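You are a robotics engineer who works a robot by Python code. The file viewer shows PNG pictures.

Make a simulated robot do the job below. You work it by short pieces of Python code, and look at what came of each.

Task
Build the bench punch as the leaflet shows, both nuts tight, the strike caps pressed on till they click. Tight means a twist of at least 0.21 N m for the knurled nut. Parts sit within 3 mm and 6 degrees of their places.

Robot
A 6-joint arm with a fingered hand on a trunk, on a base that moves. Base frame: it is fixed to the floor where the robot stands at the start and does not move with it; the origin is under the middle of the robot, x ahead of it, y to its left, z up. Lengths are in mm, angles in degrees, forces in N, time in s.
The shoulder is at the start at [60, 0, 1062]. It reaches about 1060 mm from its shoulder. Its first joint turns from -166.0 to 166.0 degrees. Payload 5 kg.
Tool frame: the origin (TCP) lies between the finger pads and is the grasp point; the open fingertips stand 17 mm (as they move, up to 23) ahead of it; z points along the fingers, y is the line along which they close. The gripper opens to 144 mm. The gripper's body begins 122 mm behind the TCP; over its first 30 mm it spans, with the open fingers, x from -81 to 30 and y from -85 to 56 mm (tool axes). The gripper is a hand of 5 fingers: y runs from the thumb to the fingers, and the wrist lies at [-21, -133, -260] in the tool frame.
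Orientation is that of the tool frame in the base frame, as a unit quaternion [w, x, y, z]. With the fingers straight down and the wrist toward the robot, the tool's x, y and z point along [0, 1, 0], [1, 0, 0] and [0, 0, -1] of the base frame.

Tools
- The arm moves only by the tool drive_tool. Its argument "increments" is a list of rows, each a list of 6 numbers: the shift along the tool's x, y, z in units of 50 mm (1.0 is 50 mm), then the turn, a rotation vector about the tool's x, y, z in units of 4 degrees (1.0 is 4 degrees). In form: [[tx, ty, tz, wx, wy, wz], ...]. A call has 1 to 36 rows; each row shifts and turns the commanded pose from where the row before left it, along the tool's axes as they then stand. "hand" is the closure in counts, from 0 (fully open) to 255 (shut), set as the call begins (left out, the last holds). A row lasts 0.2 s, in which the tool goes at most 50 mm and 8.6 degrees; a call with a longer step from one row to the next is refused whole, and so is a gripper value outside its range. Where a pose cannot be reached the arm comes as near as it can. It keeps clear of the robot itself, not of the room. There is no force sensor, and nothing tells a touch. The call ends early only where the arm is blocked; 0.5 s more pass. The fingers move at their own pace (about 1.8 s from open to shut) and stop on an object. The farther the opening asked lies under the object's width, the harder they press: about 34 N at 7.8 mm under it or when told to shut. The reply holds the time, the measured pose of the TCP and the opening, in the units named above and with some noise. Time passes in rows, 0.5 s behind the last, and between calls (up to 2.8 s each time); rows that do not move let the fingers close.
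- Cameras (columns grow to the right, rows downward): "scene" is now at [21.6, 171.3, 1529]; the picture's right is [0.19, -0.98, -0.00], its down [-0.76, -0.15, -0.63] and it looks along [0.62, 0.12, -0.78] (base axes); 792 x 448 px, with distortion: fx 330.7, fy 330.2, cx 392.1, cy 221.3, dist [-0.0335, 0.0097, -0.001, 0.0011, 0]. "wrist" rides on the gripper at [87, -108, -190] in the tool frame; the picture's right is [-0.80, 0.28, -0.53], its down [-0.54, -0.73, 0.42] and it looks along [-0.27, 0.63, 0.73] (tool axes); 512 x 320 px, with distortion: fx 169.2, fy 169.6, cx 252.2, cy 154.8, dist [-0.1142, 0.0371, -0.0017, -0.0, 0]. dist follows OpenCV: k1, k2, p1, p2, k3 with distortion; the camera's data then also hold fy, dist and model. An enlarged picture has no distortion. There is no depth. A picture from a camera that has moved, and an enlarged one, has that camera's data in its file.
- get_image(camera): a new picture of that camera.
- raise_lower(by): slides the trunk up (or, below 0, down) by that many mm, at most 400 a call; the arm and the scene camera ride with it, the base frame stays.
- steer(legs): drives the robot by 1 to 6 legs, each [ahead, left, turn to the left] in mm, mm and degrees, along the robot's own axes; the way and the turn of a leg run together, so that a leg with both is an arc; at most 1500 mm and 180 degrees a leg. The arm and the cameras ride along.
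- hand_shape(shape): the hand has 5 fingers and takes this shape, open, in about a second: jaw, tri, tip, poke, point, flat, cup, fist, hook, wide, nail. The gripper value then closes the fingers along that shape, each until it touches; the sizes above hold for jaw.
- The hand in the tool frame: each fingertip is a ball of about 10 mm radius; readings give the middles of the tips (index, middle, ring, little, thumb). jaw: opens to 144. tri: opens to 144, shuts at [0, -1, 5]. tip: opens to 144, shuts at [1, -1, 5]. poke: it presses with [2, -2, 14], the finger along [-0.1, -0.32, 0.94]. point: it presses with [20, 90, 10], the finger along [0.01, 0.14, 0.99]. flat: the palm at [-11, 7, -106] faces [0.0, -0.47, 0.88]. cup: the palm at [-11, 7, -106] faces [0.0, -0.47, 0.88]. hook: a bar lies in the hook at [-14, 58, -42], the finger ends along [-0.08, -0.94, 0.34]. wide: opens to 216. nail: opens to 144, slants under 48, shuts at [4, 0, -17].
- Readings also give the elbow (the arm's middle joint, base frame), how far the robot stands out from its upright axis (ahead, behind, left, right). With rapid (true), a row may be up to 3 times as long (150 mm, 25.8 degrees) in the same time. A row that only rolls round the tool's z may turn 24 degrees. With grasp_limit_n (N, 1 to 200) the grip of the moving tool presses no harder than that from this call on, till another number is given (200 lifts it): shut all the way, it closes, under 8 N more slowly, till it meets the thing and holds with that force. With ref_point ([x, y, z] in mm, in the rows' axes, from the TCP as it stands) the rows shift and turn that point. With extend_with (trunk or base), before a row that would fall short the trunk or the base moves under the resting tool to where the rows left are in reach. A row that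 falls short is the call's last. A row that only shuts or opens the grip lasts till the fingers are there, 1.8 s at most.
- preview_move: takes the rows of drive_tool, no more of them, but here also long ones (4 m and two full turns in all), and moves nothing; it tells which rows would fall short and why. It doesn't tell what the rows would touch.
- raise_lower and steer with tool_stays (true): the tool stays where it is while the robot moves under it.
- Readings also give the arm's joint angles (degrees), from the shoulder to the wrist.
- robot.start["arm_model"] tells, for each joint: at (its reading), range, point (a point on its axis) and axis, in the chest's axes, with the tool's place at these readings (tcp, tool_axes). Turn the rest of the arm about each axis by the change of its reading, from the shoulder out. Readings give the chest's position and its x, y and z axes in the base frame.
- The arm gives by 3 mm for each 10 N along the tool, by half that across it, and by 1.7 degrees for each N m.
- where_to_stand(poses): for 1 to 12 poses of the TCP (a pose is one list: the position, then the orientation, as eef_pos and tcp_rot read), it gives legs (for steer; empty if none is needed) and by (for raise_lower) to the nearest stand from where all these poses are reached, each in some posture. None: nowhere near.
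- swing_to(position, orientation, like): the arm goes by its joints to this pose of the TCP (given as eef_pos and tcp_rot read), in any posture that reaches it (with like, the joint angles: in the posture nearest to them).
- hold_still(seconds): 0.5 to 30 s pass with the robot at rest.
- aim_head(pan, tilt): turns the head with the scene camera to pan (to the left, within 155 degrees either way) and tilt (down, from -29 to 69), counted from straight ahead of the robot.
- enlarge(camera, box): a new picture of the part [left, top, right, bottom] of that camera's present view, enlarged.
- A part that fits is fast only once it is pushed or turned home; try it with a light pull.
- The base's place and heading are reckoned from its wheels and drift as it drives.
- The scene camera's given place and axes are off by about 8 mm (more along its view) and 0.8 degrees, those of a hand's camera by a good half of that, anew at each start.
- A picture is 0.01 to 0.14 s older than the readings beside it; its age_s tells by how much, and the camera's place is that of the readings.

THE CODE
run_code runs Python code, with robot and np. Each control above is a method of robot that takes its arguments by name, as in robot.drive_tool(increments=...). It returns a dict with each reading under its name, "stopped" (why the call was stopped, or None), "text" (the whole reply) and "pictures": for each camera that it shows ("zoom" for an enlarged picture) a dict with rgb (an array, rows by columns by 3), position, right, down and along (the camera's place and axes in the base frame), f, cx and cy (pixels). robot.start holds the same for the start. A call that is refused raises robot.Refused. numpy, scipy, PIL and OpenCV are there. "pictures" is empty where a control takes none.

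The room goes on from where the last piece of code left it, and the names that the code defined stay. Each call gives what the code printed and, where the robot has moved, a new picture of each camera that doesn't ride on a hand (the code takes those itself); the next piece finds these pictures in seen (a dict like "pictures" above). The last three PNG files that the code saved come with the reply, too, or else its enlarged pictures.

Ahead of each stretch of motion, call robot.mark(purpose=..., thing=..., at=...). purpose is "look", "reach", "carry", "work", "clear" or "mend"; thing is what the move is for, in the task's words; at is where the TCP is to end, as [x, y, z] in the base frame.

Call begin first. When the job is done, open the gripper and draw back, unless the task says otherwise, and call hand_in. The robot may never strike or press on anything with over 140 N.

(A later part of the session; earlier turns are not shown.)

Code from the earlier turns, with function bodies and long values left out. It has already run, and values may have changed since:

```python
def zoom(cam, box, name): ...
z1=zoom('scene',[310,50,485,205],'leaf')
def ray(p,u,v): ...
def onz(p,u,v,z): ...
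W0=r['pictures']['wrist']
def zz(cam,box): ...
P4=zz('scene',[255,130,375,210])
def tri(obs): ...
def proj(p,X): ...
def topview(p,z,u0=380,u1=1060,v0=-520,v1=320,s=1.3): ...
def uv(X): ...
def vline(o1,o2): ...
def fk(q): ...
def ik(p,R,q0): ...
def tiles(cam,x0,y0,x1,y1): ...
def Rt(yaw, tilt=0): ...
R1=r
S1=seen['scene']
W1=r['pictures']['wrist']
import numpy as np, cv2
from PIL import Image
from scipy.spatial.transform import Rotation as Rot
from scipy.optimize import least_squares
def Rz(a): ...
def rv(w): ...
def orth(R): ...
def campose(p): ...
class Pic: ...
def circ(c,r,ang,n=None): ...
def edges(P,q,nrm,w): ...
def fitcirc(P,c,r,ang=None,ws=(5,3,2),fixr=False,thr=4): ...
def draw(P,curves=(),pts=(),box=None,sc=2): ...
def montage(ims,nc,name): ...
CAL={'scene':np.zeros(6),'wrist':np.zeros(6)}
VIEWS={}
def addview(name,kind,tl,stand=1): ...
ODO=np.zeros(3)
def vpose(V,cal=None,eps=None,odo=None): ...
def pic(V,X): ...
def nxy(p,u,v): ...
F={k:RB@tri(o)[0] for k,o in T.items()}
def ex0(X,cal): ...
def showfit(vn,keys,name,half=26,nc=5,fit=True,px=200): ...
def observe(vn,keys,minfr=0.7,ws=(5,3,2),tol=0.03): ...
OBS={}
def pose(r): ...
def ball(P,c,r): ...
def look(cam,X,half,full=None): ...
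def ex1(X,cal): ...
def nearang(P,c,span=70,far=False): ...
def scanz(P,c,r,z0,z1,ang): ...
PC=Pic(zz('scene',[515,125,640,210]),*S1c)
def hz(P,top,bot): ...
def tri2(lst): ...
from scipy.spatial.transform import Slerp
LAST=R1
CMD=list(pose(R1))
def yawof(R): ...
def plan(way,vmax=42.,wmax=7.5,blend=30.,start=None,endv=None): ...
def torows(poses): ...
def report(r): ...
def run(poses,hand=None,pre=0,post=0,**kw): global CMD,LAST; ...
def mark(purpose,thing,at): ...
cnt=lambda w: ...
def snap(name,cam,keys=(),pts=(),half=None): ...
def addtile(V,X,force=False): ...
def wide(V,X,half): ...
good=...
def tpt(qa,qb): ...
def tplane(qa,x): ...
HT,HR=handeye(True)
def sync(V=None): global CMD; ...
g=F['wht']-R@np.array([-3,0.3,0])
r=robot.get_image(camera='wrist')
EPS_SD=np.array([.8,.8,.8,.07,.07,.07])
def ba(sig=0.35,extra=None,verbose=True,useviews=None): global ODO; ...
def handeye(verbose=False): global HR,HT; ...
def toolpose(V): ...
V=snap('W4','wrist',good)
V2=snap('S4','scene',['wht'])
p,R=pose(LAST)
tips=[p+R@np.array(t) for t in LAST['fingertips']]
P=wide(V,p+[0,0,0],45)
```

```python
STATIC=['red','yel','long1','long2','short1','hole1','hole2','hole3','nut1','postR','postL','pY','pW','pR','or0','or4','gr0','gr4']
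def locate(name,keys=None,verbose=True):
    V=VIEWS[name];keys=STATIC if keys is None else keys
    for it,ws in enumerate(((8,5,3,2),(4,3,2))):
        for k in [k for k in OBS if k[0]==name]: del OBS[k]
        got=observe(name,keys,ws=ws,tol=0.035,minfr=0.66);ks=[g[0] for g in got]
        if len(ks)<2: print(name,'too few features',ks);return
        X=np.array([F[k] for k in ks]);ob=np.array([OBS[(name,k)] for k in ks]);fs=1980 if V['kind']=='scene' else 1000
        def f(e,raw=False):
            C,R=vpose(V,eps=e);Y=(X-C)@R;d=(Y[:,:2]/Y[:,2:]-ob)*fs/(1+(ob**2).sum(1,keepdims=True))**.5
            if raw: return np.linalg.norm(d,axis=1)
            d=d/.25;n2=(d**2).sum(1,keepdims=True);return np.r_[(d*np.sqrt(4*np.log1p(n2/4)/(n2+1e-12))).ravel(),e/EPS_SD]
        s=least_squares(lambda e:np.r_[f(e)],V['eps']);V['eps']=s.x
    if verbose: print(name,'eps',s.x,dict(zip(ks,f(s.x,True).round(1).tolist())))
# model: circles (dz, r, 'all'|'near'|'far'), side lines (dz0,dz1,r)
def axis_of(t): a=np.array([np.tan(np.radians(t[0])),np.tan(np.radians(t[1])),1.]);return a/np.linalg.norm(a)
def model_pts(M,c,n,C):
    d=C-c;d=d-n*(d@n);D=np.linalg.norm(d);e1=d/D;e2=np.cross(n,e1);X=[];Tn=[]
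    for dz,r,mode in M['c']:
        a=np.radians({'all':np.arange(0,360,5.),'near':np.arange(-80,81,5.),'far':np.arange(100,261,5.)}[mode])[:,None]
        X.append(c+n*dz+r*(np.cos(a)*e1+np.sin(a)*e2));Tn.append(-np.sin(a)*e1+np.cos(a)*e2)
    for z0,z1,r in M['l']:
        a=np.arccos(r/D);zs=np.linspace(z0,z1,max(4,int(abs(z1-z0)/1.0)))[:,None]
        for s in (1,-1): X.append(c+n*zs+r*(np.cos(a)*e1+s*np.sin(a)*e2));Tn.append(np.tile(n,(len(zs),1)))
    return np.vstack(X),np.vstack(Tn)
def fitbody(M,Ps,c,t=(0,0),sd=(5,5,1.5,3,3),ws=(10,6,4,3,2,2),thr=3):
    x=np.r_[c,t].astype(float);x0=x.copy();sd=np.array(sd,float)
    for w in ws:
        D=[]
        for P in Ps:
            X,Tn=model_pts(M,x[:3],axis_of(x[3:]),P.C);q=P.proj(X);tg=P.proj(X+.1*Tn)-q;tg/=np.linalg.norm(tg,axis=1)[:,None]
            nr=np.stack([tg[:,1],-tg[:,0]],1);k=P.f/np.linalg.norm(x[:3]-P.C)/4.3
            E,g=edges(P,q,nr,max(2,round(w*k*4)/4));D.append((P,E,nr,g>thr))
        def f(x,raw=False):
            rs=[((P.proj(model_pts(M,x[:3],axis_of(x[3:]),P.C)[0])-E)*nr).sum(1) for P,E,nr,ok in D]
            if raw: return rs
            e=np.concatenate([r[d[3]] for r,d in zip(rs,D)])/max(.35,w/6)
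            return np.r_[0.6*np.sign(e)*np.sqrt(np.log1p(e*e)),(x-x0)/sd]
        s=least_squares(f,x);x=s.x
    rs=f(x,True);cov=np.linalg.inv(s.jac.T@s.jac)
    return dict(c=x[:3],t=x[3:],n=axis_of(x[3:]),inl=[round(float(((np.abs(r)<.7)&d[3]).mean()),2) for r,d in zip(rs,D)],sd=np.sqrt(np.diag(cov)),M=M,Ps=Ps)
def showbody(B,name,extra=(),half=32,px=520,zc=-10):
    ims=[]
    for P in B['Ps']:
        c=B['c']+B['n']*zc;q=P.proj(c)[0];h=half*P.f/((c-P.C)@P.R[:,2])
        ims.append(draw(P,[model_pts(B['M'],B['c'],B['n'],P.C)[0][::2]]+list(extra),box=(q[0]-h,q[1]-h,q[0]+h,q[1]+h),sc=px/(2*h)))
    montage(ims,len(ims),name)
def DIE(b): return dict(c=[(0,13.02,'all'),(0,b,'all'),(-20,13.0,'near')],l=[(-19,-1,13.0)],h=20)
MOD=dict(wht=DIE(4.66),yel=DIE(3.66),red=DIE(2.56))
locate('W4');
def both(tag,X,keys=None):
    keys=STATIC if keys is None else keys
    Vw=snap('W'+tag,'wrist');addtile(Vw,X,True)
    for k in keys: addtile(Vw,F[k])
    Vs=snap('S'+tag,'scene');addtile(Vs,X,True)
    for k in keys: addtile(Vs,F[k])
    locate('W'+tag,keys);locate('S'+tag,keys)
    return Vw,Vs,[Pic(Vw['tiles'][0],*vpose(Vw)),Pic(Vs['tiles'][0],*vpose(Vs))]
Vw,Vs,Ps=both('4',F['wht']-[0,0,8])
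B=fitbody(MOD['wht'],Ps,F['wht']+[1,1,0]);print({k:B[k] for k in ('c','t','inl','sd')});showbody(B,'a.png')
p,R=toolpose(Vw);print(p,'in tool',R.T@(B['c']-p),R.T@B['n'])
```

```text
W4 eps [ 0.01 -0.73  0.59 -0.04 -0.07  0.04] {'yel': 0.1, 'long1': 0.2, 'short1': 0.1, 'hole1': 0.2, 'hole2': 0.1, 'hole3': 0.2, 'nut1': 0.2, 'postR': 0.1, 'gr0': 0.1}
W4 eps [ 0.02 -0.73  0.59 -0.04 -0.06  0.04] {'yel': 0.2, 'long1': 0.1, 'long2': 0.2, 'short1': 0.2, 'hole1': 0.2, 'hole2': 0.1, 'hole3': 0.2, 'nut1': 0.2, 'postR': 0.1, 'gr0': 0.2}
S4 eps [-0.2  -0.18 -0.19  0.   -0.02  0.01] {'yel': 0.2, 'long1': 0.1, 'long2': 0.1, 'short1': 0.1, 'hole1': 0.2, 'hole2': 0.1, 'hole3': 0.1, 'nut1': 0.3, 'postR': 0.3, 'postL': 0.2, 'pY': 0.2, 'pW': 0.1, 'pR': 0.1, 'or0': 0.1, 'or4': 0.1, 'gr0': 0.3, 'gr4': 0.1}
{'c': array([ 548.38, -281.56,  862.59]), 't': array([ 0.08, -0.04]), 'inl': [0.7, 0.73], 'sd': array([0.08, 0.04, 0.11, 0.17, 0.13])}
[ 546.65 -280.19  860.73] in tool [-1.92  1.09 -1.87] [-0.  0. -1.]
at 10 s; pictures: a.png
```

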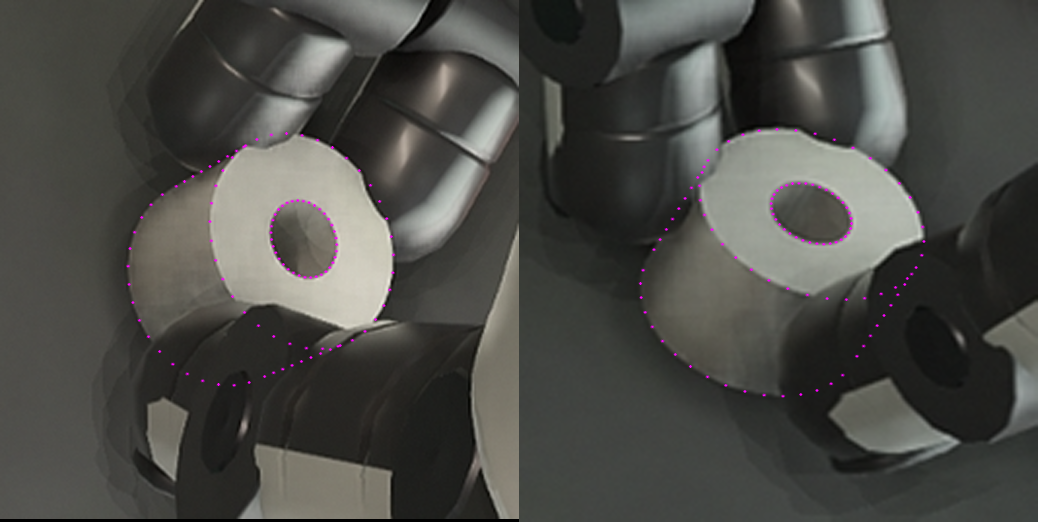

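```python
def inhand(B,Vw):
    p,R=toolpose(Vw);return R.T@(B['c']-p),R.T@B['n']
IH=inhand(B,Vw);sync(Vw)
R=Rt(40);top=F['hole3']+[0,0,26];g=top-R@IH[0];p=CMD[0]
ps=plan([(p+[0,0,45],Rt(24)),(p+[1,20,138],Rt(30)),(np.r_[g[:2],1000],R),(g,R)],blend=28)
print(len(ps),robot.preview_move(increments=torows(ps))['text'])
mark('carry','white die',g)
run(ps)
```

```text
10 every row is in reach
fingertips at the last pose, as now bent (base frame): [[534.0, 170.0, 891.0], [559.0, 163.0, 891.0], [570.0, 131.0, 986.0], [586.0, 125.0, 994.0], [533.0, 133.0, 892.0]]
t 12.8 tcp [ 548.42 -126.73  896.5 ] yaw 40.0 err [ 0.89 -0.42  0.19] [-0.15 -0.18 -0.02] width 15.6 stopped None q [5.1, -8.5, 0.0, 126.9, 27.9, 47.6, -83.7]
   tips [[11.4, 13.9, 5.9], [-13.0, 16.0, 4.9], [-36.1, -5.4, -92.9], [-52.4, -8.8, -99.4], [0.5, -20.6, 3.7]]
at 13 s; pictures: scene
```

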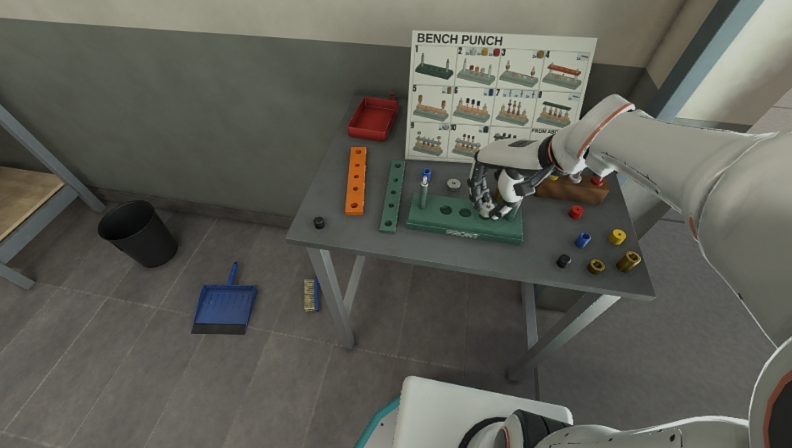

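```python
def measure(tag,key,tgt=None,keys=None,guess=None,name='a.png',extra=(),zc=-10,half=32,**kw):
    global IH
    p,R=CMD;c0=p+R@IH[0] if guess is None else guess
    Vw,Vs,Ps=both(tag,c0+[0,0,zc],keys)
    p,R=toolpose(Vw)
    if guess is None: c0=p+R@IH[0]
    n=R@IH[1] if guess is None else np.array([0,0,1.])
    B=fitbody(MOD[key],Ps,c0,t=np.degrees(np.arctan(n[:2]/n[2])),**kw)
    IH=inhand(B,Vw);bot=B['c']-B['n']*MOD[key]['h']
    print('tool',p,'vs cmd',p-CMD[0],'| top',B['c'],'tilt',B['t'],'inl',B['inl'],'sd',B['sd'],'| in hand',IH[0])
    if tgt is not None: print('bottom - target',bot-tgt,' top - target',B['c']-tgt)
    showbody(B,name,extra,half=half,zc=zc);B['bot']=bot;B['Vw']=Vw;B['Vs']=Vs
    return B
A360=np.arange(0,360,8)
B=measure('5','wht',F['hole3'],extra=[circ(F['hole3'],13.42,A360)])
P=wide(B['Vs'],CMD[0]+[0,0,40],90);Image.fromarray(P.rgb).save('b.png')
```

```text
W5 eps [ 0.84 -0.91  0.66 -0.03 -0.09  0.08] {'red': 0.4, 'hole1': 0.1, 'hole2': 0.3, 'or0': 0.5, 'or4': 0.4, 'gr0': 0.2, 'gr4': 0.1}
S5 eps [ 0.01 -0.19 -0.12  0.01  0.01  0.01] {'red': 0.2, 'yel': 0.1, 'long1': 0.1, 'short1': 0.2, 'hole1': 0.2, 'hole2': 0.3, 'nut1': 0.2, 'postL': 0.2, 'or0': 0.2, 'or4': 0.2, 'gr0': 0.1, 'gr4': 0.2}
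tool [ 547.9  -127.7   898.56] vs cmd [ 0.38 -1.39  2.25] | top [ 549.01 -128.52  901.78] tilt [-0.59  0.18] inl [0.61, 0.38] sd [0.11 0.02 0.14 0.21 0.16] | in hand [-1.35  0.33 -3.22]
bottom - target [-0.37 -1.5   9.61]  top - target [-0.58 -1.43 29.61]
at 13 s; pictures: a.png, b.png
```

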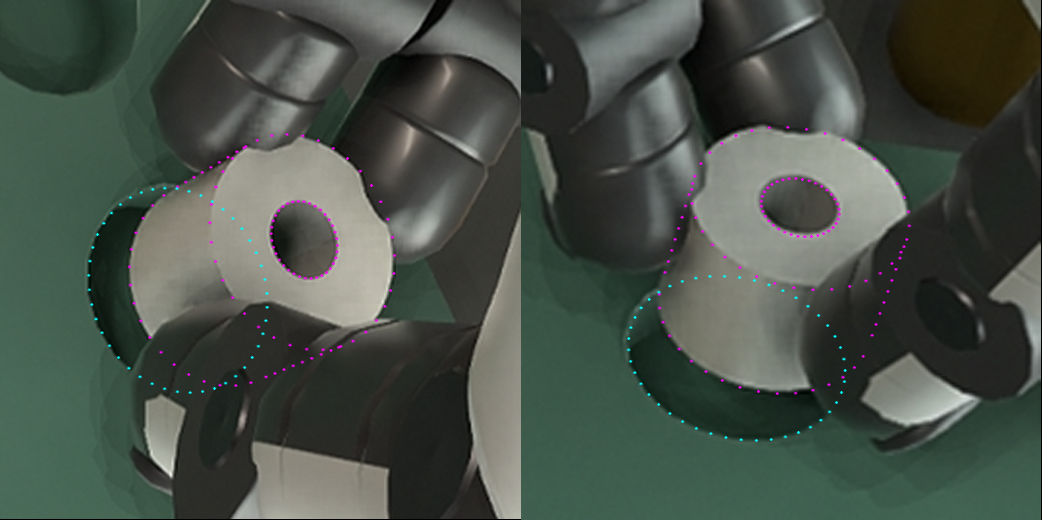

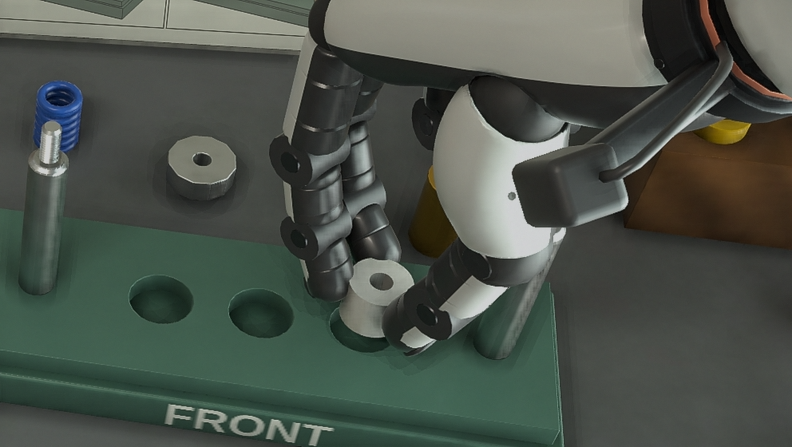

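```python
ba(0.25);handeye(True)
for tag in ('4','5'):
    Vw,Vs=VIEWS['W'+tag],VIEWS['S'+tag];p,R=toolpose(Vw)
    Ps=[Pic(Vw['tiles'][0],*vpose(Vw)),Pic(Vs['tiles'][0],*vpose(Vs))]
    print(tag,'tool',p,'reading',Vw['tool'][0])
    for nm,PP in (('both',Ps),('wrist',Ps[:1]),('scene',Ps[1:])):
        Bx=fitbody(MOD['wht'],PP,p+R@np.array([-1.9,1.1,-1.9]),sd=(5,5,3,3,3))
        print('  ',nm,Bx['c'],Bx['t'],Bx['inl'],Bx['sd'],'in hand',R.T@(Bx['c']-p))
print(F['hole3'],F['red'])
```

```text
cost 35.9 {'scene': array([ 0.37, -3.13,  4.96, -0.4 , -0.45, -0.01]), 'wrist': array([ 0.18,  2.35, -2.43, -0.  , -0.05, -0.19])} sd [2.04 2.01 2.58 0.15 0.12 0.19]
  S0 [ 0.16 -0.03  0.24 -0.02  0.02  0.01] 19 med 0.09 {}
  W0 [-0.11  0.02 -0.33 -0.05 -0.01  0.  ] 14 med 0.16 {'hole1': 0.65, 'hole2': 0.71}
  S1 [-0.09  0.12 -0.15  0.01 -0.01 -0.01] 18 med 0.11 {}
  W1 [-0.05 -0.03  0.18  0.03 -0.03 -0.  ] 14 med 0.10 {}
  W2 [-0.06  1.25 -0.6   0.05  0.16 -0.1 ] 12 med 0.16 {}
  S2 [ 0.09  0.05  0.09  0.    0.01 -0.  ] 15 med 0.09 {}
  W3b [-0.08 -0.53  0.12 -0.01  0.    0.03] 11 med 0.12 {}
  W4 [-0.15 -0.36  0.32 -0.02 -0.04  0.02] 10 med 0.12 {}
  S4 [-0.11 -0.1  -0.11  0.01 -0.01  0.  ] 17 med 0.11 {}
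  W5 [ 0.37 -0.28  0.33 -0.02 -0.07  0.06] 7 med 0.08 {}
  S5 [ 0.03 -0.12 -0.08  0.01  0.01  0.01] 12 med 0.14 {}
[[  89.44 -108.03 -189.9 ]
 [  86.97 -110.05 -189.96]
 [  85.69 -109.87 -190.65]
 [  86.35 -109.71 -189.1 ]
 [  86.61 -109.77 -189.1 ]
 [  87.22 -110.52 -191.84]]
4 tool [ 546.61 -279.78  860.41] reading [ 546.45 -279.22  861.3 ]
   both [ 547.3  -281.78  862.54] [ 0.07 -0.05] [0.7, 0.73] [0.08 0.04 0.11 0.16 0.13] in hand [-2.11 -0.11 -2.13]
   wrist [ 547.41 -281.85  862.29] [-0.09 -0.18] [0.72] [0.17 0.05 0.25 0.19 0.15] in hand [-2.22 -0.03 -1.88]
   scene [ 547.68 -281.92  862.16] [-0.03 -0.08] [0.73] [0.8  0.42 0.94 0.26 0.21] in hand [-2.39  0.19 -1.76]
5 tool [ 547.58 -126.96  898.21] reading [ 548.42 -126.73  896.5 ]
   both [ 547.89 -128.69  901.71] [-0.57  0.2 ] [0.62, 0.38] [0.11 0.02 0.14 0.21 0.16] in hand [-1.54 -0.87 -3.5 ]
   wrist [ 549.   -128.66  900.12] [-0.15  0.15] [0.7] [0.19 0.03 0.25 0.19 0.18] in hand [-2.22 -0.01 -1.9 ]
   scene [ 548.79 -128.57  901.26] [0.07 0.19] [0.72] [0.8  0.17 0.87 0.26 0.25] in hand [-2.02 -0.11 -3.05]
[ 548.48 -127.24  872.1 ] [ 615.64 -335.74  862.32]
at 13 s; pictures: none, as the robot has not moved
```

```python
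def tilesame(a,b):
    A=cv2.cvtColor(a['rgb'],cv2.COLOR_RGB2GRAY).astype(np.float32);Bq=cv2.cvtColor(b['rgb'],cv2.COLOR_RGB2GRAY).astype(np.float32)
    return cv2.phaseCorrelate(A,Bq)[0],(a['cx']-b['cx'],a['cy']-b['cy'])
Vw,Vs,Ps=both('6',np.array([548.5,-128,890]))
print(Vw['pose'][0],VIEWS['W5']['pose'][0],Vs['pose'][0],VIEWS['S5']['pose'][0])
p,R=toolpose(Vw);print('tool',p)
for nm,PP in (('both',Ps),('wrist',Ps[:1]),('scene',Ps[1:])):
    Bx=fitbody(MOD['wht'],PP,p+R@np.array([-2.2,0,-1.9]),sd=(5,5,3,3,3))
    print('  ',nm,Bx['c'],Bx['t'],Bx['inl'],Bx['sd'],'in hand',R.T@(Bx['c']-p))
for P in Ps:
    print(fitcirc(P,F['hole3'],13.42,ang=np.arange(100,230,3),fixr=True,ws=(3,2))[:4],F['hole3'])
```

```text
W6 eps [ 0.52 -0.28  0.42 -0.03 -0.05  0.07] {'red': 0.1, 'hole1': 0.1, 'hole2': 0.1, 'pW': 0.1, 'or0': 0.1, 'or4': 0.1, 'gr0': 0.2, 'gr4': 0.0}
S6 eps [ 0.06 -0.09 -0.07  0.    0.01  0.01] {'red': 0.1, 'yel': 0.1, 'long1': 0.1, 'short1': 0.2, 'hole1': 0.2, 'hole2': 0.2, 'nut1': 0.2, 'postL': 0.1, 'or0': 0.2, 'or4': 0.1, 'gr0': 0.1, 'gr4': 0.1}
[ 408.67 -127.52 1086.7 ] [ 408.67 -127.52 1086.7 ] [  55.05  -25.01 1429.1 ] [  55.05  -25.01 1429.1 ]
tool [ 547.64 -126.96  898.24]
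   both [ 548.02 -128.69  901.63] [-0.33  0.31] [0.62, 0.42] [0.11 0.02 0.14 0.2  0.16] in hand [-1.58 -0.82 -3.38]
   wrist [ 549.2  -128.65  899.9 ] [-0.07  0.19] [0.7] [0.19 0.03 0.26 0.19 0.18] in hand [-2.3   0.1  -1.65]
   scene [ 548.49 -128.52  901.58] [0.23 0.38] [0.72] [0.81 0.17 0.88 0.26 0.25] in hand [-1.75 -0.35 -3.34]
(array([ 548.42, -127.26,  872.1 ]), 13.42, 0.17864671440911112, 0.8181818181818182) [ 548.48 -127.24  872.1 ]
(array([ 548.5 , -127.23,  872.1 ]), 13.42, 0.10294444504699149, 1.0) [ 548.48 -127.24  872.1 ]
at 13 s; pictures: 285_zoom.png, 286_zoom.png, 287_zoom.png
```

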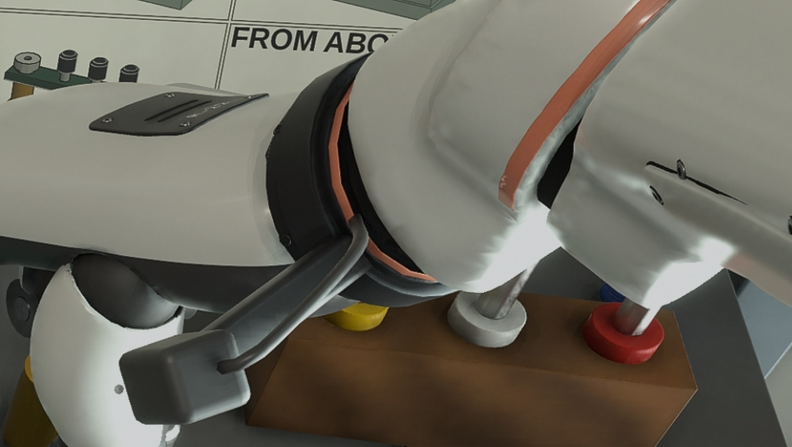

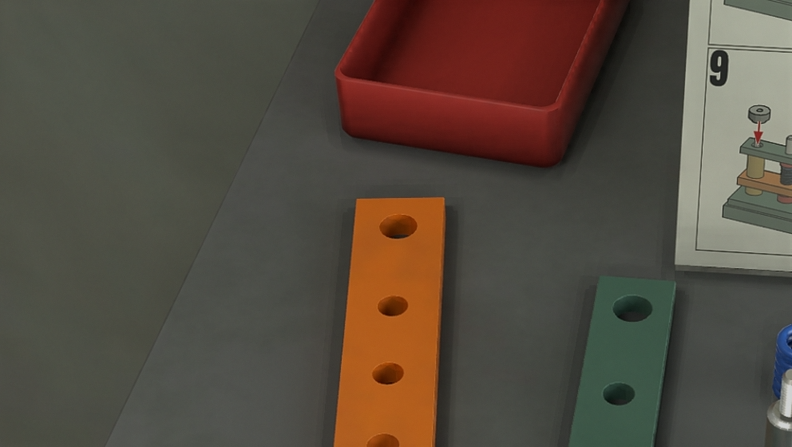

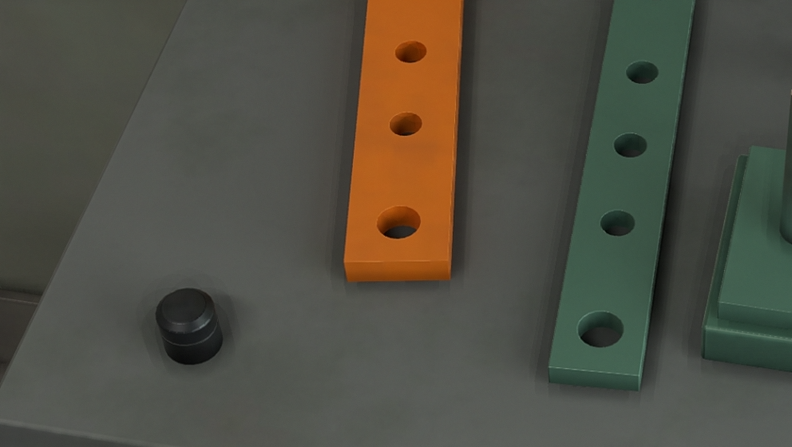

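```python
for k in [k for k in OBS if k[0] in('W5','S5','W6','S6')]: del OBS[k]
LAST=robot.hold_still(seconds=0.5);report(LAST)
Vw,Vs,Ps=both('7',np.array([548.5,-128,889]))
p,R=toolpose(Vw);print('tool',p)
for nm,PP in (('wrist',Ps[:1]),('scene',Ps[1:]),('both',Ps)):
    Bx=fitbody(MOD['wht'],PP,p+R@np.array([-2.2,0,-1.9]),sd=(5,5,3,3,3))
    print('  ',nm,Bx['c'],Bx['t'],Bx['inl'],Bx['sd'],'in hand',R.T@(Bx['c']-p))
showbody(Bx,'a.png',[circ(F['hole3'],13.42,A360)])
```

```text
t 13.3 tcp [ 548.46 -126.87  896.9 ] yaw 40.0 err [ 0.93 -0.55  0.59] [-0.22 -0.27 -0.02] width 15.6 stopped None q [5.1, -8.6, 0.0, 127.0, 27.9, 47.5, -83.8]
   tips [[11.4, 13.9, 5.9], [-13.0, 16.0, 4.9], [-36.1, -5.4, -92.9], [-52.4, -8.8, -99.4], [0.5, -20.6, 3.7]]
W7 eps [-0.24  0.89  0.19  0.04 -0.07  0.02] {'red': 0.1, 'hole1': 0.1, 'hole2': 0.1, 'or0': 0.3, 'or4': 0.2, 'gr0': 0.4, 'gr4': 0.2}
S7 eps [ 0.01 -0.22 -0.07  0.01  0.01  0.01] {'red': 0.1, 'yel': 0.1, 'long1': 0.1, 'short1': 0.2, 'hole1': 0.2, 'hole2': 0.2, 'nut1': 0.1, 'postL': 0.1, 'or0': 0.1, 'or4': 0.1, 'gr0': 0.1, 'gr4': 0.2}
tool [ 547.17 -127.23  897.35]
   wrist [ 548.61 -128.94  899.22] [-0.21  0.17] [0.69] [0.19 0.03 0.26 0.19 0.18] in hand [-2.24  0.   -1.86]
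   scene [ 548.11 -128.73  899.81] [-0.06  0.31] [0.73] [0.8  0.17 0.88 0.26 0.25] in hand [-1.76 -0.24 -2.45]
   both [ 548.74 -128.89  899.09] [-0.09  0.27] [0.69, 0.73] [0.09 0.02 0.11 0.15 0.15] in hand [-2.29  0.13 -1.73]
at 13 s; pictures: scene, a.png
```

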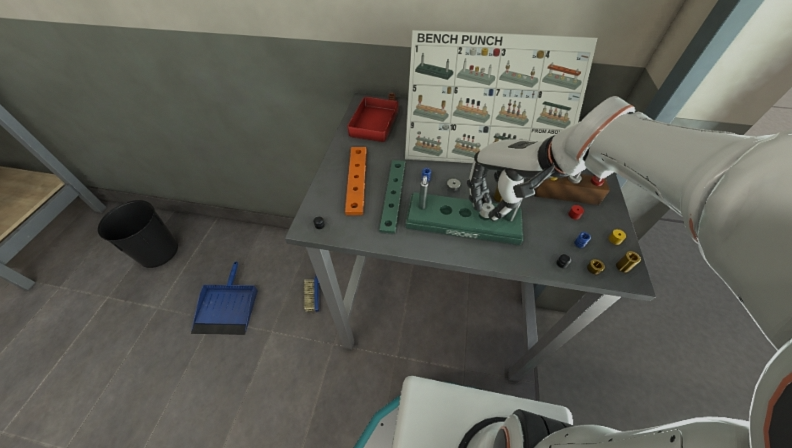

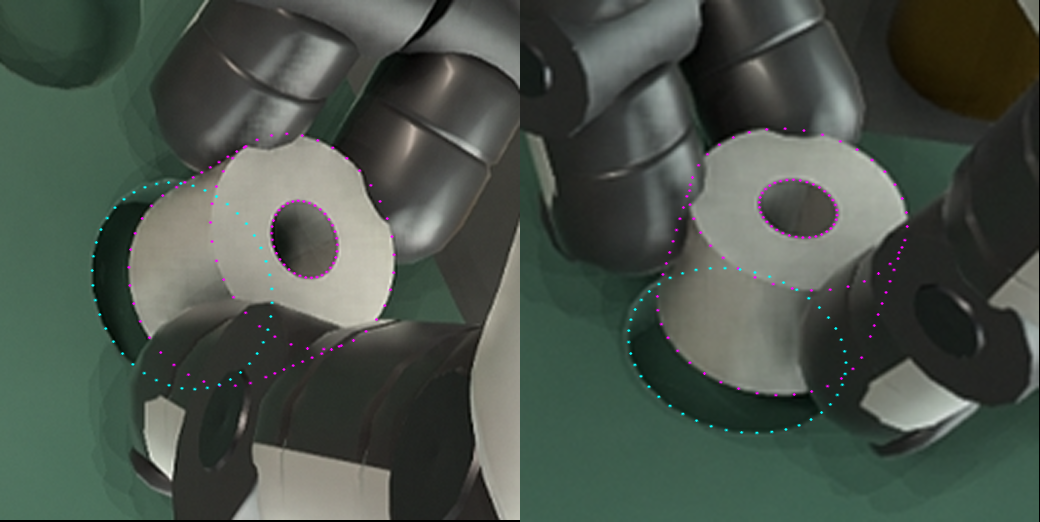

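```python
VIEWS['W0']['contact']=True;VIEWS['W2']['contact']=True
ba(0.25,verbose=False);handeye(True)
IH=(np.array([-2.25,0.05,-1.85]),np.array([0,0,-1.]))
B=measure('7','wht',F['hole3'],extra=[circ(F['hole3'],13.42,A360)])
def rel(ds,rows=None,Rn=None,**kw):
    # relative moves from the commanded pose; ds: list of cumulative offsets, one per row
    p,R=CMD
    Rs=[R]*len(ds) if Rn is None else [Slerp([0,1],Rot.from_matrix([R,Rn]))(min(1,(i+1)/(rows or len(ds)))).as_matrix() for i in range(len(ds))]
    return run([(p+np.array(d,float),Q) for d,Q in zip(ds,Rs)],**kw)
sync(B['Vw'])
d=F['hole3']-B['bot'];print(d)
mark('carry','white die',CMD[0]+d-[0,0,5])
rel([d*[1,1,0]+[0,0,-3],d+[0,0,1.0]],post=2)
B=measure('8','wht',F['hole3'],extra=[circ(F['hole3'],13.42,A360)])
```

```text
[[  87.04 -108.8  -189.64]
 [  85.91 -108.47 -188.83]
 [  86.17 -108.53 -188.83]
 [  86.56 -110.   -190.22]]
W7 eps [ 0.09  0.4   0.24  0.01 -0.05  0.02] {'red': 0.1, 'hole1': 0.2, 'hole2': 0.2, 'pW': 0.2, 'or0': 0.2, 'or4': 0.3, 'gr0': 0.1, 'gr4': 0.2}
S7 eps [ 0.03 -0.18 -0.07  0.01  0.01  0.01] {'red': 0.1, 'yel': 0.1, 'long1': 0.1, 'short1': 0.2, 'hole1': 0.2, 'hole2': 0.2, 'nut1': 0.1, 'postL': 0.1, 'or0': 0.1, 'or4': 0.1, 'gr0': 0.1, 'gr4': 0.2}
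tool [ 547.5  -127.14  897.71] vs cmd [-0.02 -0.82  1.4 ] | top [ 549.89 -128.8   899.12] tilt [-0.16  0.21] inl [0.68, 0.74] sd [0.09 0.02 0.11 0.15 0.14] | in hand [-2.81  0.76 -1.4 ]
bottom - target [ 0.1  -1.65  7.26]  top - target [ 0.04 -1.57 27.26]
[-0.1   1.65 -7.26]
t 14.2 tcp [ 547.72 -124.87  890.1 ] yaw 40.0 err [ 0.32  0.62 -1.35] [-0.14  0.05 -0.02] width 15.6 stopped None q [4.8, -8.2, 0.0, 127.6, 29.0, 46.3, -84.1]
   tips [[11.4, 13.9, 5.9], [-13.0, 16.0, 4.9], [-36.1, -5.4, -92.9], [-52.4, -8.8, -99.4], [0.5, -20.6, 3.7]]
W8 eps [-0.6   0.72  0.43 -0.01  0.05  0.02] {'red': 0.2, 'hole1': 0.2, 'hole2': 0.1, 'or0': 0.2, 'or4': 0.3, 'gr0': 0.2, 'gr4': 0.1}
S8 eps [ 0.08 -0.07  0.01  0.01  0.01  0.01] {'red': 0.1, 'yel': 0.1, 'long1': 0.0, 'short1': 0.1, 'hole1': 0.0, 'hole2': 0.2, 'nut1': 0.1, 'postL': 0.1, 'or0': 0.0, 'or4': 0.1, 'gr0': 0.2, 'gr4': 0.0}
tool [ 547.65 -125.15  890.8 ] vs cmd [ 0.24  0.34 -0.64] | top [ 550.17 -126.82  892.01] tilt [-0.24  0.22] inl [0.71, 0.7] sd [0.09 0.02 0.12 0.16 0.16] | in hand [-2.9   0.86 -1.19]
bottom - target [0.4  0.33 0.15]  top - target [ 0.32  0.41 20.15]
at 14 s; pictures: scene, a.png
```

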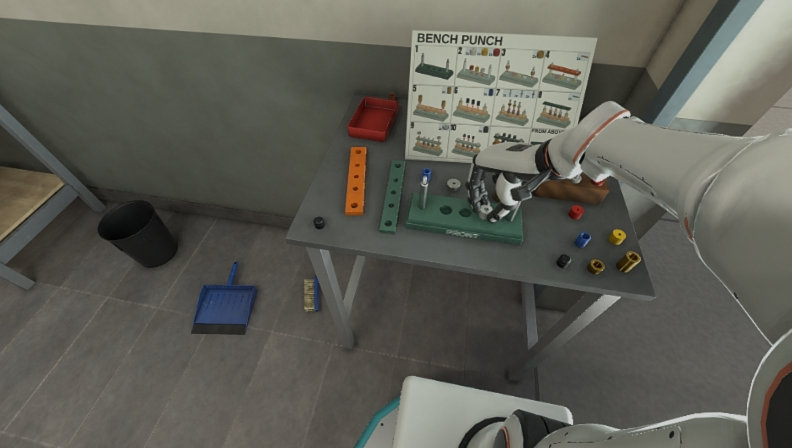

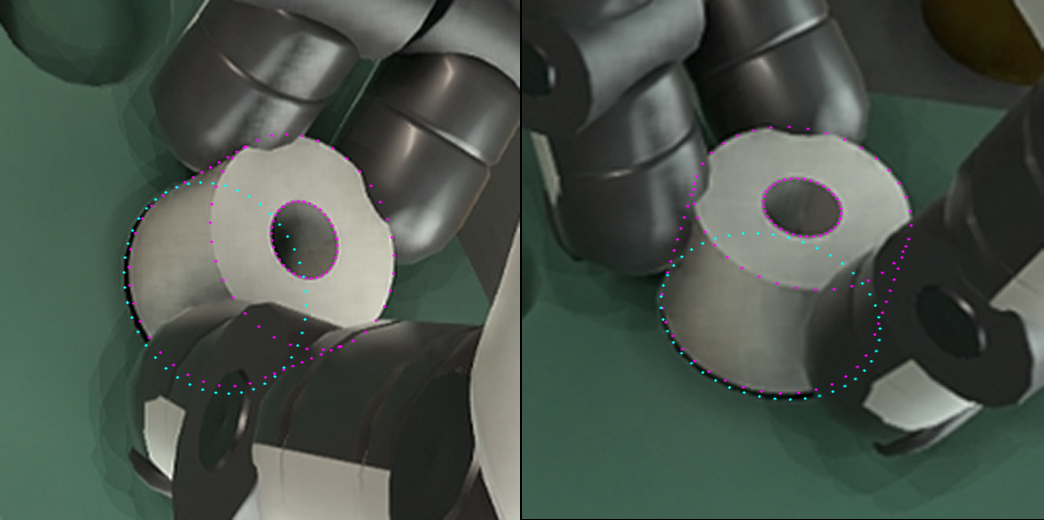

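```python
d=np.array([-0.35,-0.3,0])
rel([d,d+[0,0,-2],d+[0,0,-5]],post=2)
B=measure('9','wht',F['hole3'],extra=[circ(F['hole3'],13.42,A360)])
```

```text
t 15.3 tcp [ 546.5 -124.2  887.3] yaw 40.0 err [-0.56  1.59  0.85] [ 0.02  0.07 -0.02] width 15.6 stopped None q [4.8, -8.0, 0.0, 127.9, 29.5, 46.0, -84.5]
   tips [[11.4, 13.9, 5.9], [-13.0, 16.0, 4.9], [-36.1, -5.4, -92.9], [-52.4, -8.8, -99.4], [0.5, -20.6, 3.7]]
W9 eps [-0.24  0.53 -0.29  0.05 -0.07 -0.02] {'red': 0.2, 'hole1': 0.2, 'hole2': 0.1, 'or0': 0.3, 'or4': 0.2, 'gr0': 0.3, 'gr4': 0.4}
S9 eps [ 0.04 -0.05  0.09  0.01  0.01  0.01] {'red': 0.1, 'yel': 0.1, 'long1': 0.0, 'short1': 0.1, 'hole1': 0.3, 'hole2': 0.4, 'nut1': 0.2, 'postL': 0.2, 'or0': 0.0, 'or4': 0.1, 'gr0': 0.2, 'gr4': 0.1}
tool [ 546.86 -125.1   887.88] vs cmd [-0.19  0.68  1.43] | top [ 549.76 -126.8   889.08] tilt [0.24 0.55] inl [0.64, 0.6] sd [0.11 0.02 0.14 0.19 0.2 ] | in hand [-3.16  1.13 -1.19]
bottom - target [-0.17  0.23 -2.78]  top - target [-0.09  0.42 17.22]
at 15 s; pictures: scene, a.png
```

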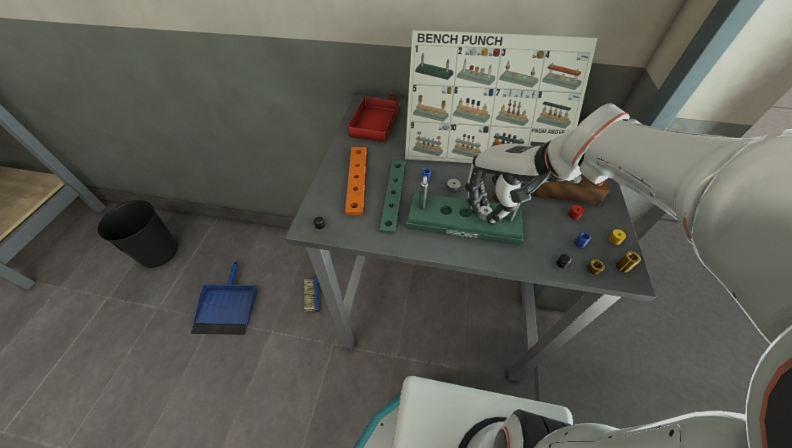

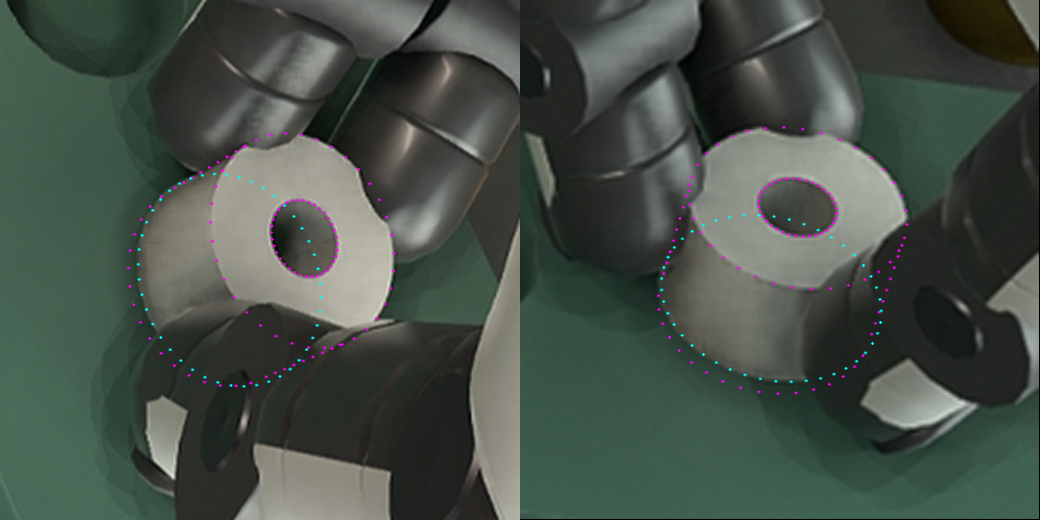

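```python
mark('clear','white die',CMD[0]+[0,0,2])
rel([[0,0,1.5],[0,0,1.8]],hand=cnt(38),post=2)
B=measure('10','wht',F['hole3'],guess=F['hole3']+[0,0,10.5],extra=[circ(F['hole3'],13.42,A360)])
```

```text
t 16.6 tcp [ 546.62 -124.38  887.4 ] yaw 40.0 err [-0.43  1.41 -0.85] [-0.05 -0.02 -0.02] width 43.4 stopped None q [4.8, -8.0, 0.0, 127.9, 29.5, 46.0, -84.6]
   tips [[12.1, 31.7, 5.6], [-12.0, 28.3, 5.8], [-36.1, -10.8, -85.5], [-51.5, -10.6, -92.7], [-0.6, -36.1, 4.5]]
W10 eps [-0.16  0.73 -0.29  0.02 -0.05 -0.04] {'red': 0.1, 'hole1': 0.1, 'hole2': 0.1, 'or0': 0.2, 'or4': 0.2, 'gr0': 0.2, 'gr4': 0.5}
S10 eps [ 0.02 -0.02 -0.07  0.    0.01  0.01] {'red': 0.1, 'yel': 0.2, 'long1': 0.1, 'short1': 0.1, 'hole1': 0.1, 'hole2': 0.1, 'nut1': 0.1, 'postL': 0.1, 'or0': 0.1, 'or4': 0.1, 'gr0': 0.1, 'gr4': 0.1}
tool [ 547.01 -125.27  887.93] vs cmd [-0.05  0.52 -0.32] | top [ 549.69 -126.49  882.37] tilt [ 0.21 -0.02] inl [0.84, 0.79] sd [0.09 0.02 0.12 0.16 0.14] | in hand [-2.62  1.26  5.57]
bottom - target [-0.23  0.74 -9.49]  top - target [-0.16  0.74 10.51]
at 17 s; pictures: scene, a.png
```

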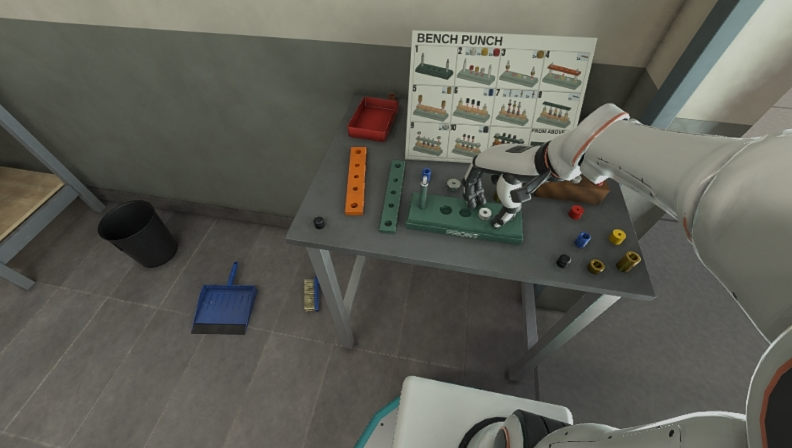

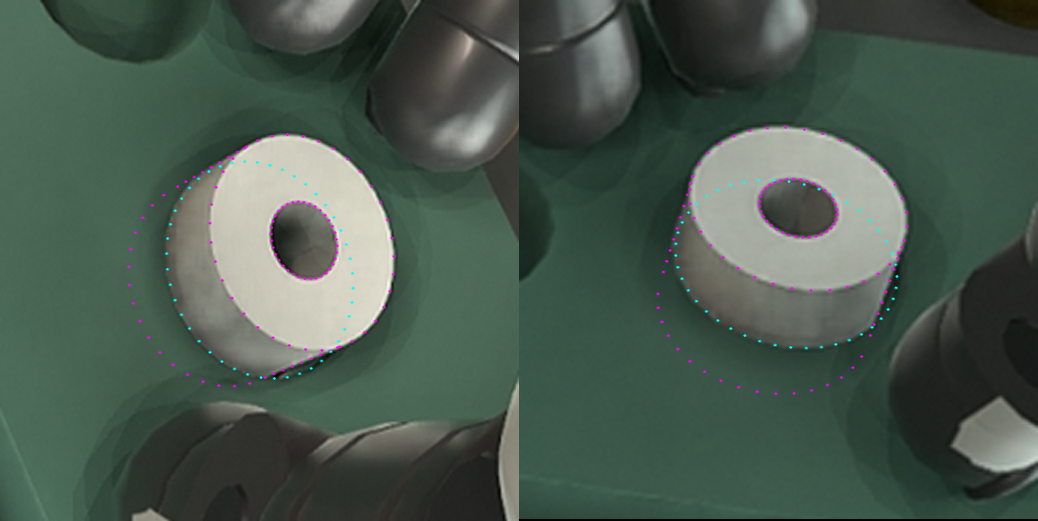

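```python
ZT=F['red'][2]-20; ZB=F['hole2'][2]
F['whtIn']=B['c'].copy()
def hand_spheres(w,shape='tri'):
    yf=w/2+8.7;yt=-(w/2+11);S=[]
    def seg(a,ra,b,rb,n=4):
        for t in np.linspace(0,1,n): S.append(np.r_[(1-t)*np.array(a,float)+t*np.array(b,float),(1-t)*ra+t*rb])
    for x in (11.5,-13):
        dip=(x-1,yf+14+(43-w)*.1,-14.5);pip=(x,yf*.55+37,-51)
        seg((x,yf,5.5),10.5,dip,11.5,3);seg(dip,11.5,pip,12.5);seg(pip,12.5,(x,40,-117),17,5)
    seg((-38,38,-117),15,(-38,32,-58),12);seg((-38,32,-58),12,(-37,-8,-66),10);seg((-37,-8,-66),10,(-35,-9,-85),10,2)
    seg((-64,30,-110),16,(-60,20,-62),11);seg((-60,20,-62),11,(-55,-10,-70),10)
    ip=(-4,yt-12,-25);mcp=(-1,-55+(43-w)*.25,-74)
    seg((-1,yt,4.5),11.5,ip,14.5,3);seg(ip,14.5,mcp,17);seg(mcp,17,(0,-45,-115),28,3)
    for x in (8,-25,-56): seg((x,25,-130),26,(x*.7-6,-55,-180),30,4)
    seg((-21,-60,-190),45,(-21,-133,-260),58,3)
    seg((90,-115,-199),24,(30,-100,-225),15,3)
    return np.array(S)
def mkobs():
    O={}
    for k,r in dict(red=13,yel=13,long1=13,long2=13,short1=13,short2=13,nut1=16,nut2=16,spr1=11,spr2=11,spr3=11,cap1=11,cap2=11,cap3=11).items(): O[k]=('cyl',F[k][:2].copy(),r,ZT,F[k][2]+(2 if 'cap' in k else 0))
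    for k in ('postL','postR'): O[k]=('cyl',F[k][:2].copy(),8,ZT,ZB+74);O[k+'s']=('cyl',F[k][:2].copy(),4,ZT,ZB+90)
    for k in ('pY','pW','pR'): O[k]=('cyl',F[k][:2].copy(),6,ZT,F[k][2]+1);O[k+'c']=('cyl',F[k][:2].copy(),13,ZT,ZT+58)
    O['whtIn']=('cyl',F['hole3'][:2].copy(),13,ZT,ZB+10.5)
    O['block']=('box',np.r_[F['pW'][:2],ZT+25],np.array([23,75,25]),Rz(.6))
    O['base']=('box',np.r_[F['hole2'][:2],ZT+15],np.array([43,125,15]),Rz(.6))
    for k,hw,h in (('or',20,12),('gr',17,10)):
        d=F[k+'0']-F[k+'4'];O[k]=('box',np.r_[(F[k+'0']+F[k+'4'])[:2]/2,ZT+h/2],np.array([115,hw,h/2]),Rz(np.degrees(np.arctan2(d[1],d[0]))))
    O['tray']=('box',np.array([890,188,ZT+24]),np.array([85,58,24]),np.eye(3))
    O['wall']=('box',np.array([1130,0,1000]),np.array([100,900,1000]),np.eye(3))
    O['side']=('box',np.array([920,-580,1000]),np.array([125,80,1000]),np.eye(3))
    O['frame']=('box',np.array([828,-500,1000]),np.array([32,25,1000]),np.eye(3))
    return O
OB=mkobs()
def sdist(o,X):
    if o[0]=='cyl':
        a=np.linalg.norm(X[:,:2]-o[1],axis=1)-o[2];b=np.maximum(X[:,2]-o[4],o[3]-X[:,2])
        return np.hypot(np.maximum(a,0),np.maximum(b,0))+np.minimum(np.maximum(a,b),0)
    q=np.abs((X-o[1])@o[3])-o[2];return np.linalg.norm(np.maximum(q,0),axis=1)+np.minimum(q.max(1),0)
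def clear(poses,w,skip=(),n=4,held=None):
    S=hand_spheres(w)
    if held is not None: S=np.vstack([S,held])
    X=np.vstack([p+S[:,:3]@R.T for p,R in poses]);r=np.tile(S[:,3],len(poses))
    d={k:float((sdist(o,X)-r).min()) for k,o in OB.items() if k not in skip}
    return [(k,round(v,1)) for k,v in sorted(d.items(),key=lambda kv:kv[1])[:n]]
def dense(poses,start=None):
    pts=[CMD if start is None else start]+list(poses);out=[]
    for (a,A),(b,Bq) in zip(pts[:-1],pts[1:]):
        sl=Slerp([0,1],Rot.from_matrix([A,Bq]))
        for t in np.linspace(0,1,7)[1:]: out.append(((1-t)*a+t*b,sl(t).as_matrix()))
    return out
# the leaflet from the scene picture
Vs=B['Vs'];PF=Pic(zz('scene',[395,20,610,180]),*vpose(Vs));Image.fromarray(PF.rgb).save('a.png')
Image.fromarray(VIEWS['W1']['full']['rgb'][:140,:300]).resize((1200,560),Image.BICUBIC).save('b.png')
```

```text
Traceback (most recent call last):
  File "code37", line 54, in <module>
    Image.fromarray(VIEWS['W1']['full']['rgb'][:140,:300]).resize((1200,560),Image.BICUBIC).save('b.png')
                    ~~~~~~~~~~~^^^^^^^^
KeyError: 'full'
at 17 s; pictures: a.png
```

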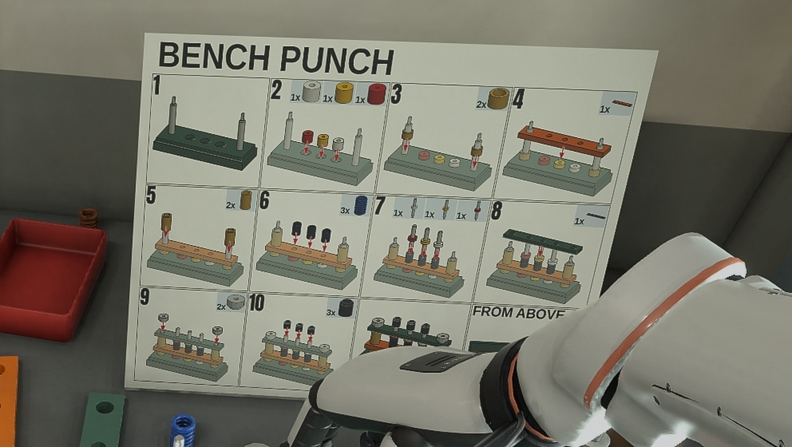

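```python
Z0=Pic(z1,*vpose(VIEWS['S0']))
def t2(*obs): return tri2([(P,P.C+P.ray(u,v)) for P,u,v in obs])
def fullpic(full,V,u,v):
    x,y=nxy(full,u,v);P=Pic(dict(rgb=full['rgb'],f=1,cx=0,cy=0),*vpose(V));return (P,x,y)
TL=t2((Z0,162,110),(PF,145,33));TR=t2((Z0,592,18),(PF,658,50),fullpic(W1,VIEWS['W1'],267,23.7));BL=t2((Z0,252,438),(PF,124,387));BR=t2((Z0,623,323),(PC,339,229),fullpic(W1,VIEWS['W1'],212.3,112.7))
print(TL,TR,BL,BR,np.linalg.norm(TR-BR),np.linalg.norm(BL-BR))
ea=(BL-BR+TL-TR);ea/=np.linalg.norm(ea);eb=(TR-BR+TL-BL);eb-=ea*(eb@ea);eb/=np.linalg.norm(eb)
OB['leaf']=('box',(TL+TR+BL+BR)/4,np.array([211,150,2]),np.stack([ea,eb,np.cross(ea,eb)],1))
print('foot',Pic(P4,*vpose(VIEWS['S0'])).onz(468,172,ZT+2))
Ra=VIEWS['S0'];Pa0=Pic(zz('scene',[600,0,792,200]),*vpose(Vs));Image.fromarray(Pa0.rgb).save('a.png')
print('wall corner',t2(fullpic(S1,VIEWS['S1'],645,67),fullpic(W1,VIEWS['W1'],295,78)),'jamb',t2(fullpic(S1,VIEWS['S1'],675,117),fullpic(W0,VIEWS['W0'],227,62)))
def yawscan(k,z,w,yaws=range(-100,101,10),skip=(),tilt=0,off=(-2.5,.5,0)):
    out=[]
    for y in yaws:
        R=Rt(y,tilt);g=np.r_[F[k][:2],z]-R@np.array(off);c=clear([(g+[0,0,h],R) for h in (0,15,30,50,80)],w,skip=(k,k+'c',k+'s')+tuple(skip),n=1)[0]
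        out.append('%d:%s %.0f'%(y,c[0],c[1]))
    print(k,' | '.join(out))
yawscan('yel',ZT+20,40);yawscan('red',ZT+20,38,skip=['yel'])
for k,z,w in [('short1',18,40),('short2',18,40),('long1',35,40),('long2',35,40),('spr1',27,36),('spr2',27,36),('spr3',27,36),('nut1',17,46),('nut2',17,46),('cap1',20,36),('cap2',20,36),('cap3',20,36)]:
    yawscan(k,ZT+z,w,skip=['red','yel'])
```

```text
[ 878.86   95.06 1107.5 ] [ 915.84 -318.8  1109.56] [729.36  80.21 848.16] [ 768.08 -333.78  853.03] 296.42109218095925 415.81858675500047
foot [921.35 100.16 844.1 ]
wall corner [1017.12 -500.68 1011.12] jamb [ 805.66 -514.56 1001.09]
yel -100:spr1 27 | -90:spr1 22 | -80:spr1 19 | -70:spr1 18 | -60:spr1 20 | -50:spr1 24 | -40:long1 19 | -30:long1 12 | -20:long1 6 | -10:long1 2 | 0:long1 0 | 10:long1 2 | 20:long1 6 | 30:long1 12 | 40:long1 19 | 50:long1 27 | 60:spr1 30 | 70:spr1 24 | 80:spr1 19 | 90:spr1 17 | 100:spr1 18
red -100:block 21 | -90:block 18 | -80:block 10 | -70:block 3 | -60:block -3 | -50:block -8 | -40:block -12 | -30:block -15 | -20:block -15 | -10:block -15 | 0:block -15 | 10:block -15 | 20:block -15 | 30:block -14 | 40:block -11 | 50:block -7 | 60:block -2 | 70:pW -6 | 80:pW -11 | 90:pW -7 | 100:pW -4
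short1 -100:long1 -6 | -90:long1 -7 | -80:long1 -4 | -70:long1 -5 | -60:long1 -7 | -50:long1 -4 | -40:long1 1 | -30:long1 8 | -20:spr1 4 | -10:spr1 -2 | 0:spr1 -6 | 10:spr1 -4 | 20:spr1 -1 | 30:spr1 -5 | 40:spr1 -5 | 50:spr1 -1 | 60:cap1 4 | 70:cap1 3 | 80:long1 1 | 90:long1 -5 | 100:long1 -7
short2 -100:leaf -53 | -90:leaf -47 | -80:leaf -43 | -70:leaf -35 | -60:leaf -25 | -50:leaf -24 | -40:leaf -25 | -30:leaf -5 | -20:cap3 0 | -10:cap3 -1 | 0:cap3 -1 | 10:frame -6 | 20:frame -29 | 30:frame -50 | 40:frame -67 | 50:frame -80 | 60:side -67 | 70:side -74 | 80:side -76 | 90:side -75 | 100:side -70
long1 -100:short1 17 | -90:short1 14 | -80:short1 12 | -70:short1 11 | -60:short1 12 | -50:short1 15 | -40:short1 18 | -30:short1 23 | -20:short1 28 | -10:short1 33 | 0:short1 38 | 10:short1 37 | 20:short1 32 | 30:short1 26 | 40:short1 22 | 50:short1 18 | 60:short1 14 | 70:short1 12 | 80:short1 12 | 90:short1 13 | 100:short1 15
long2 -100:postRs 6 | -90:postR 9 | -80:postR 14 | -70:postR 16 | -60:base 16 | -50:base 12 | -40:base 8 | -30:base 5 | -20:base 3 | -10:base 1 | 0:base 0 | 10:base 0 | 20:base 1 | 30:base 3 | 40:base 6 | 50:base 10 | 60:base 14 | 70:base 19 | 80:base 24 | 90:base 19 | 100:base 14
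spr1 -100:short1 20 | -90:short1 24 | -80:long1 29 | -70:cap1 25 | -60:cap1 20 | -50:cap1 18 | -40:cap1 16 | -30:cap1 17 | -20:cap1 19 | -10:short1 16 | 0:short1 12 | 10:short1 9 | 20:short1 8 | 30:short1 8 | 40:short1 10 | 50:short1 14 | 60:short1 18 | 70:short1 22 | 80:short1 27 | 90:cap1 23 | 100:cap1 19
spr2 -100:leaf -13 | -90:leaf 2 | -80:frame 3 | -70:frame 5 | -60:frame 6 | -50:frame 4 | -40:frame 8 | -30:frame 5 | -20:frame 0 | -10:frame -9 | 0:frame -16 | 10:frame -13 | 20:frame -7 | 30:frame -9 | 40:frame -6 | 50:frame -12 | 60:frame -15 | 70:frame -20 | 80:frame -31 | 90:side -46 | 100:side -69
spr3 -100:nut1 16 | -90:nut1 14 | -80:nut1 15 | -70:nut1 16 | -60:nut1 20 | -50:nut1 24 | -40:gr 27 | -30:leaf 28 | -20:leaf 26 | -10:leaf 26 | 0:base 26 | 10:base 27 | 20:leaf 26 | 30:gr 25 | 40:gr 23 | 50:nut1 21 | 60:nut1 18 | 70:nut1 16 | 80:nut1 15 | 90:nut1 16 | 100:nut1 18
nut1 -100:spr3 5 | -90:spr3 8 | -80:spr3 13 | -70:spr3 20 | -60:base 22 | -50:base 16 | -40:base 10 | -30:base 7 | -20:base 4 | -10:base 3 | 0:base 2 | 10:base 3 | 20:base 4 | 30:base 7 | 40:spr3 10 | 50:spr3 4 | 60:spr3 2 | 70:spr3 4 | 80:spr3 5 | 90:spr3 3 | 100:spr3 4
nut2 -100:leaf -20 | -90:leaf -20 | -80:leaf -25 | -70:leaf -21 | -60:leaf -6 | -50:leaf 2 | -40:frame 2 | -30:frame 0 | -20:frame 0 | -10:frame 2 | 0:spr2 5 | 10:spr2 1 | 20:frame -3 | 30:frame -10 | 40:frame -18 | 50:frame -34 | 60:frame -50 | 70:frame -64 | 80:side -83 | 90:side -82 | 100:side -76
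cap1 -100:short1 8 | -90:short1 9 | -80:short1 7 | -70:short1 6 | -60:spr1 6 | -50:spr1 6 | -40:spr1 9 | -30:spr1 7 | -20:spr1 6 | -10:spr1 8 | 0:spr1 13 | 10:spr1 19 | 20:spr1 26 | 30:short1 31 | 40:short1 25 | 50:short1 20 | 60:short1 15 | 70:short1 11 | 80:short1 8 | 90:short1 8 | 100:short1 9
cap2 -100:or 25 | -90:or 20 | -80:or 18 | -70:or 18 | -60:or 19 | -50:or 21 | -40:or 18 | -30:or 18 | -20:or 20 | -10:or 24 | 0:or 28 | 10:or 33 | 20:or 38 | 30:or 43 | 40:or 48 | 50:or 53 | 60:or 48 | 70:or 43 | 80:or 37 | 90:or 31 | 100:or 26
cap3 -100:wall -73 | -90:wall -54 | -80:leaf -39 | -70:leaf -46 | -60:leaf -52 | -50:leaf -44 | -40:leaf -34 | -30:leaf -23 | -20:leaf -26 | -10:leaf -15 | 0:wall -1 | 10:wall -2 | 20:frame -19 | 30:frame -39 | 40:frame -41 | 50:side -46 | 60:side -56 | 70:side -63 | 80:side -66 | 90:side -65 | 100:side -60
at 17 s; pictures: a.png
```

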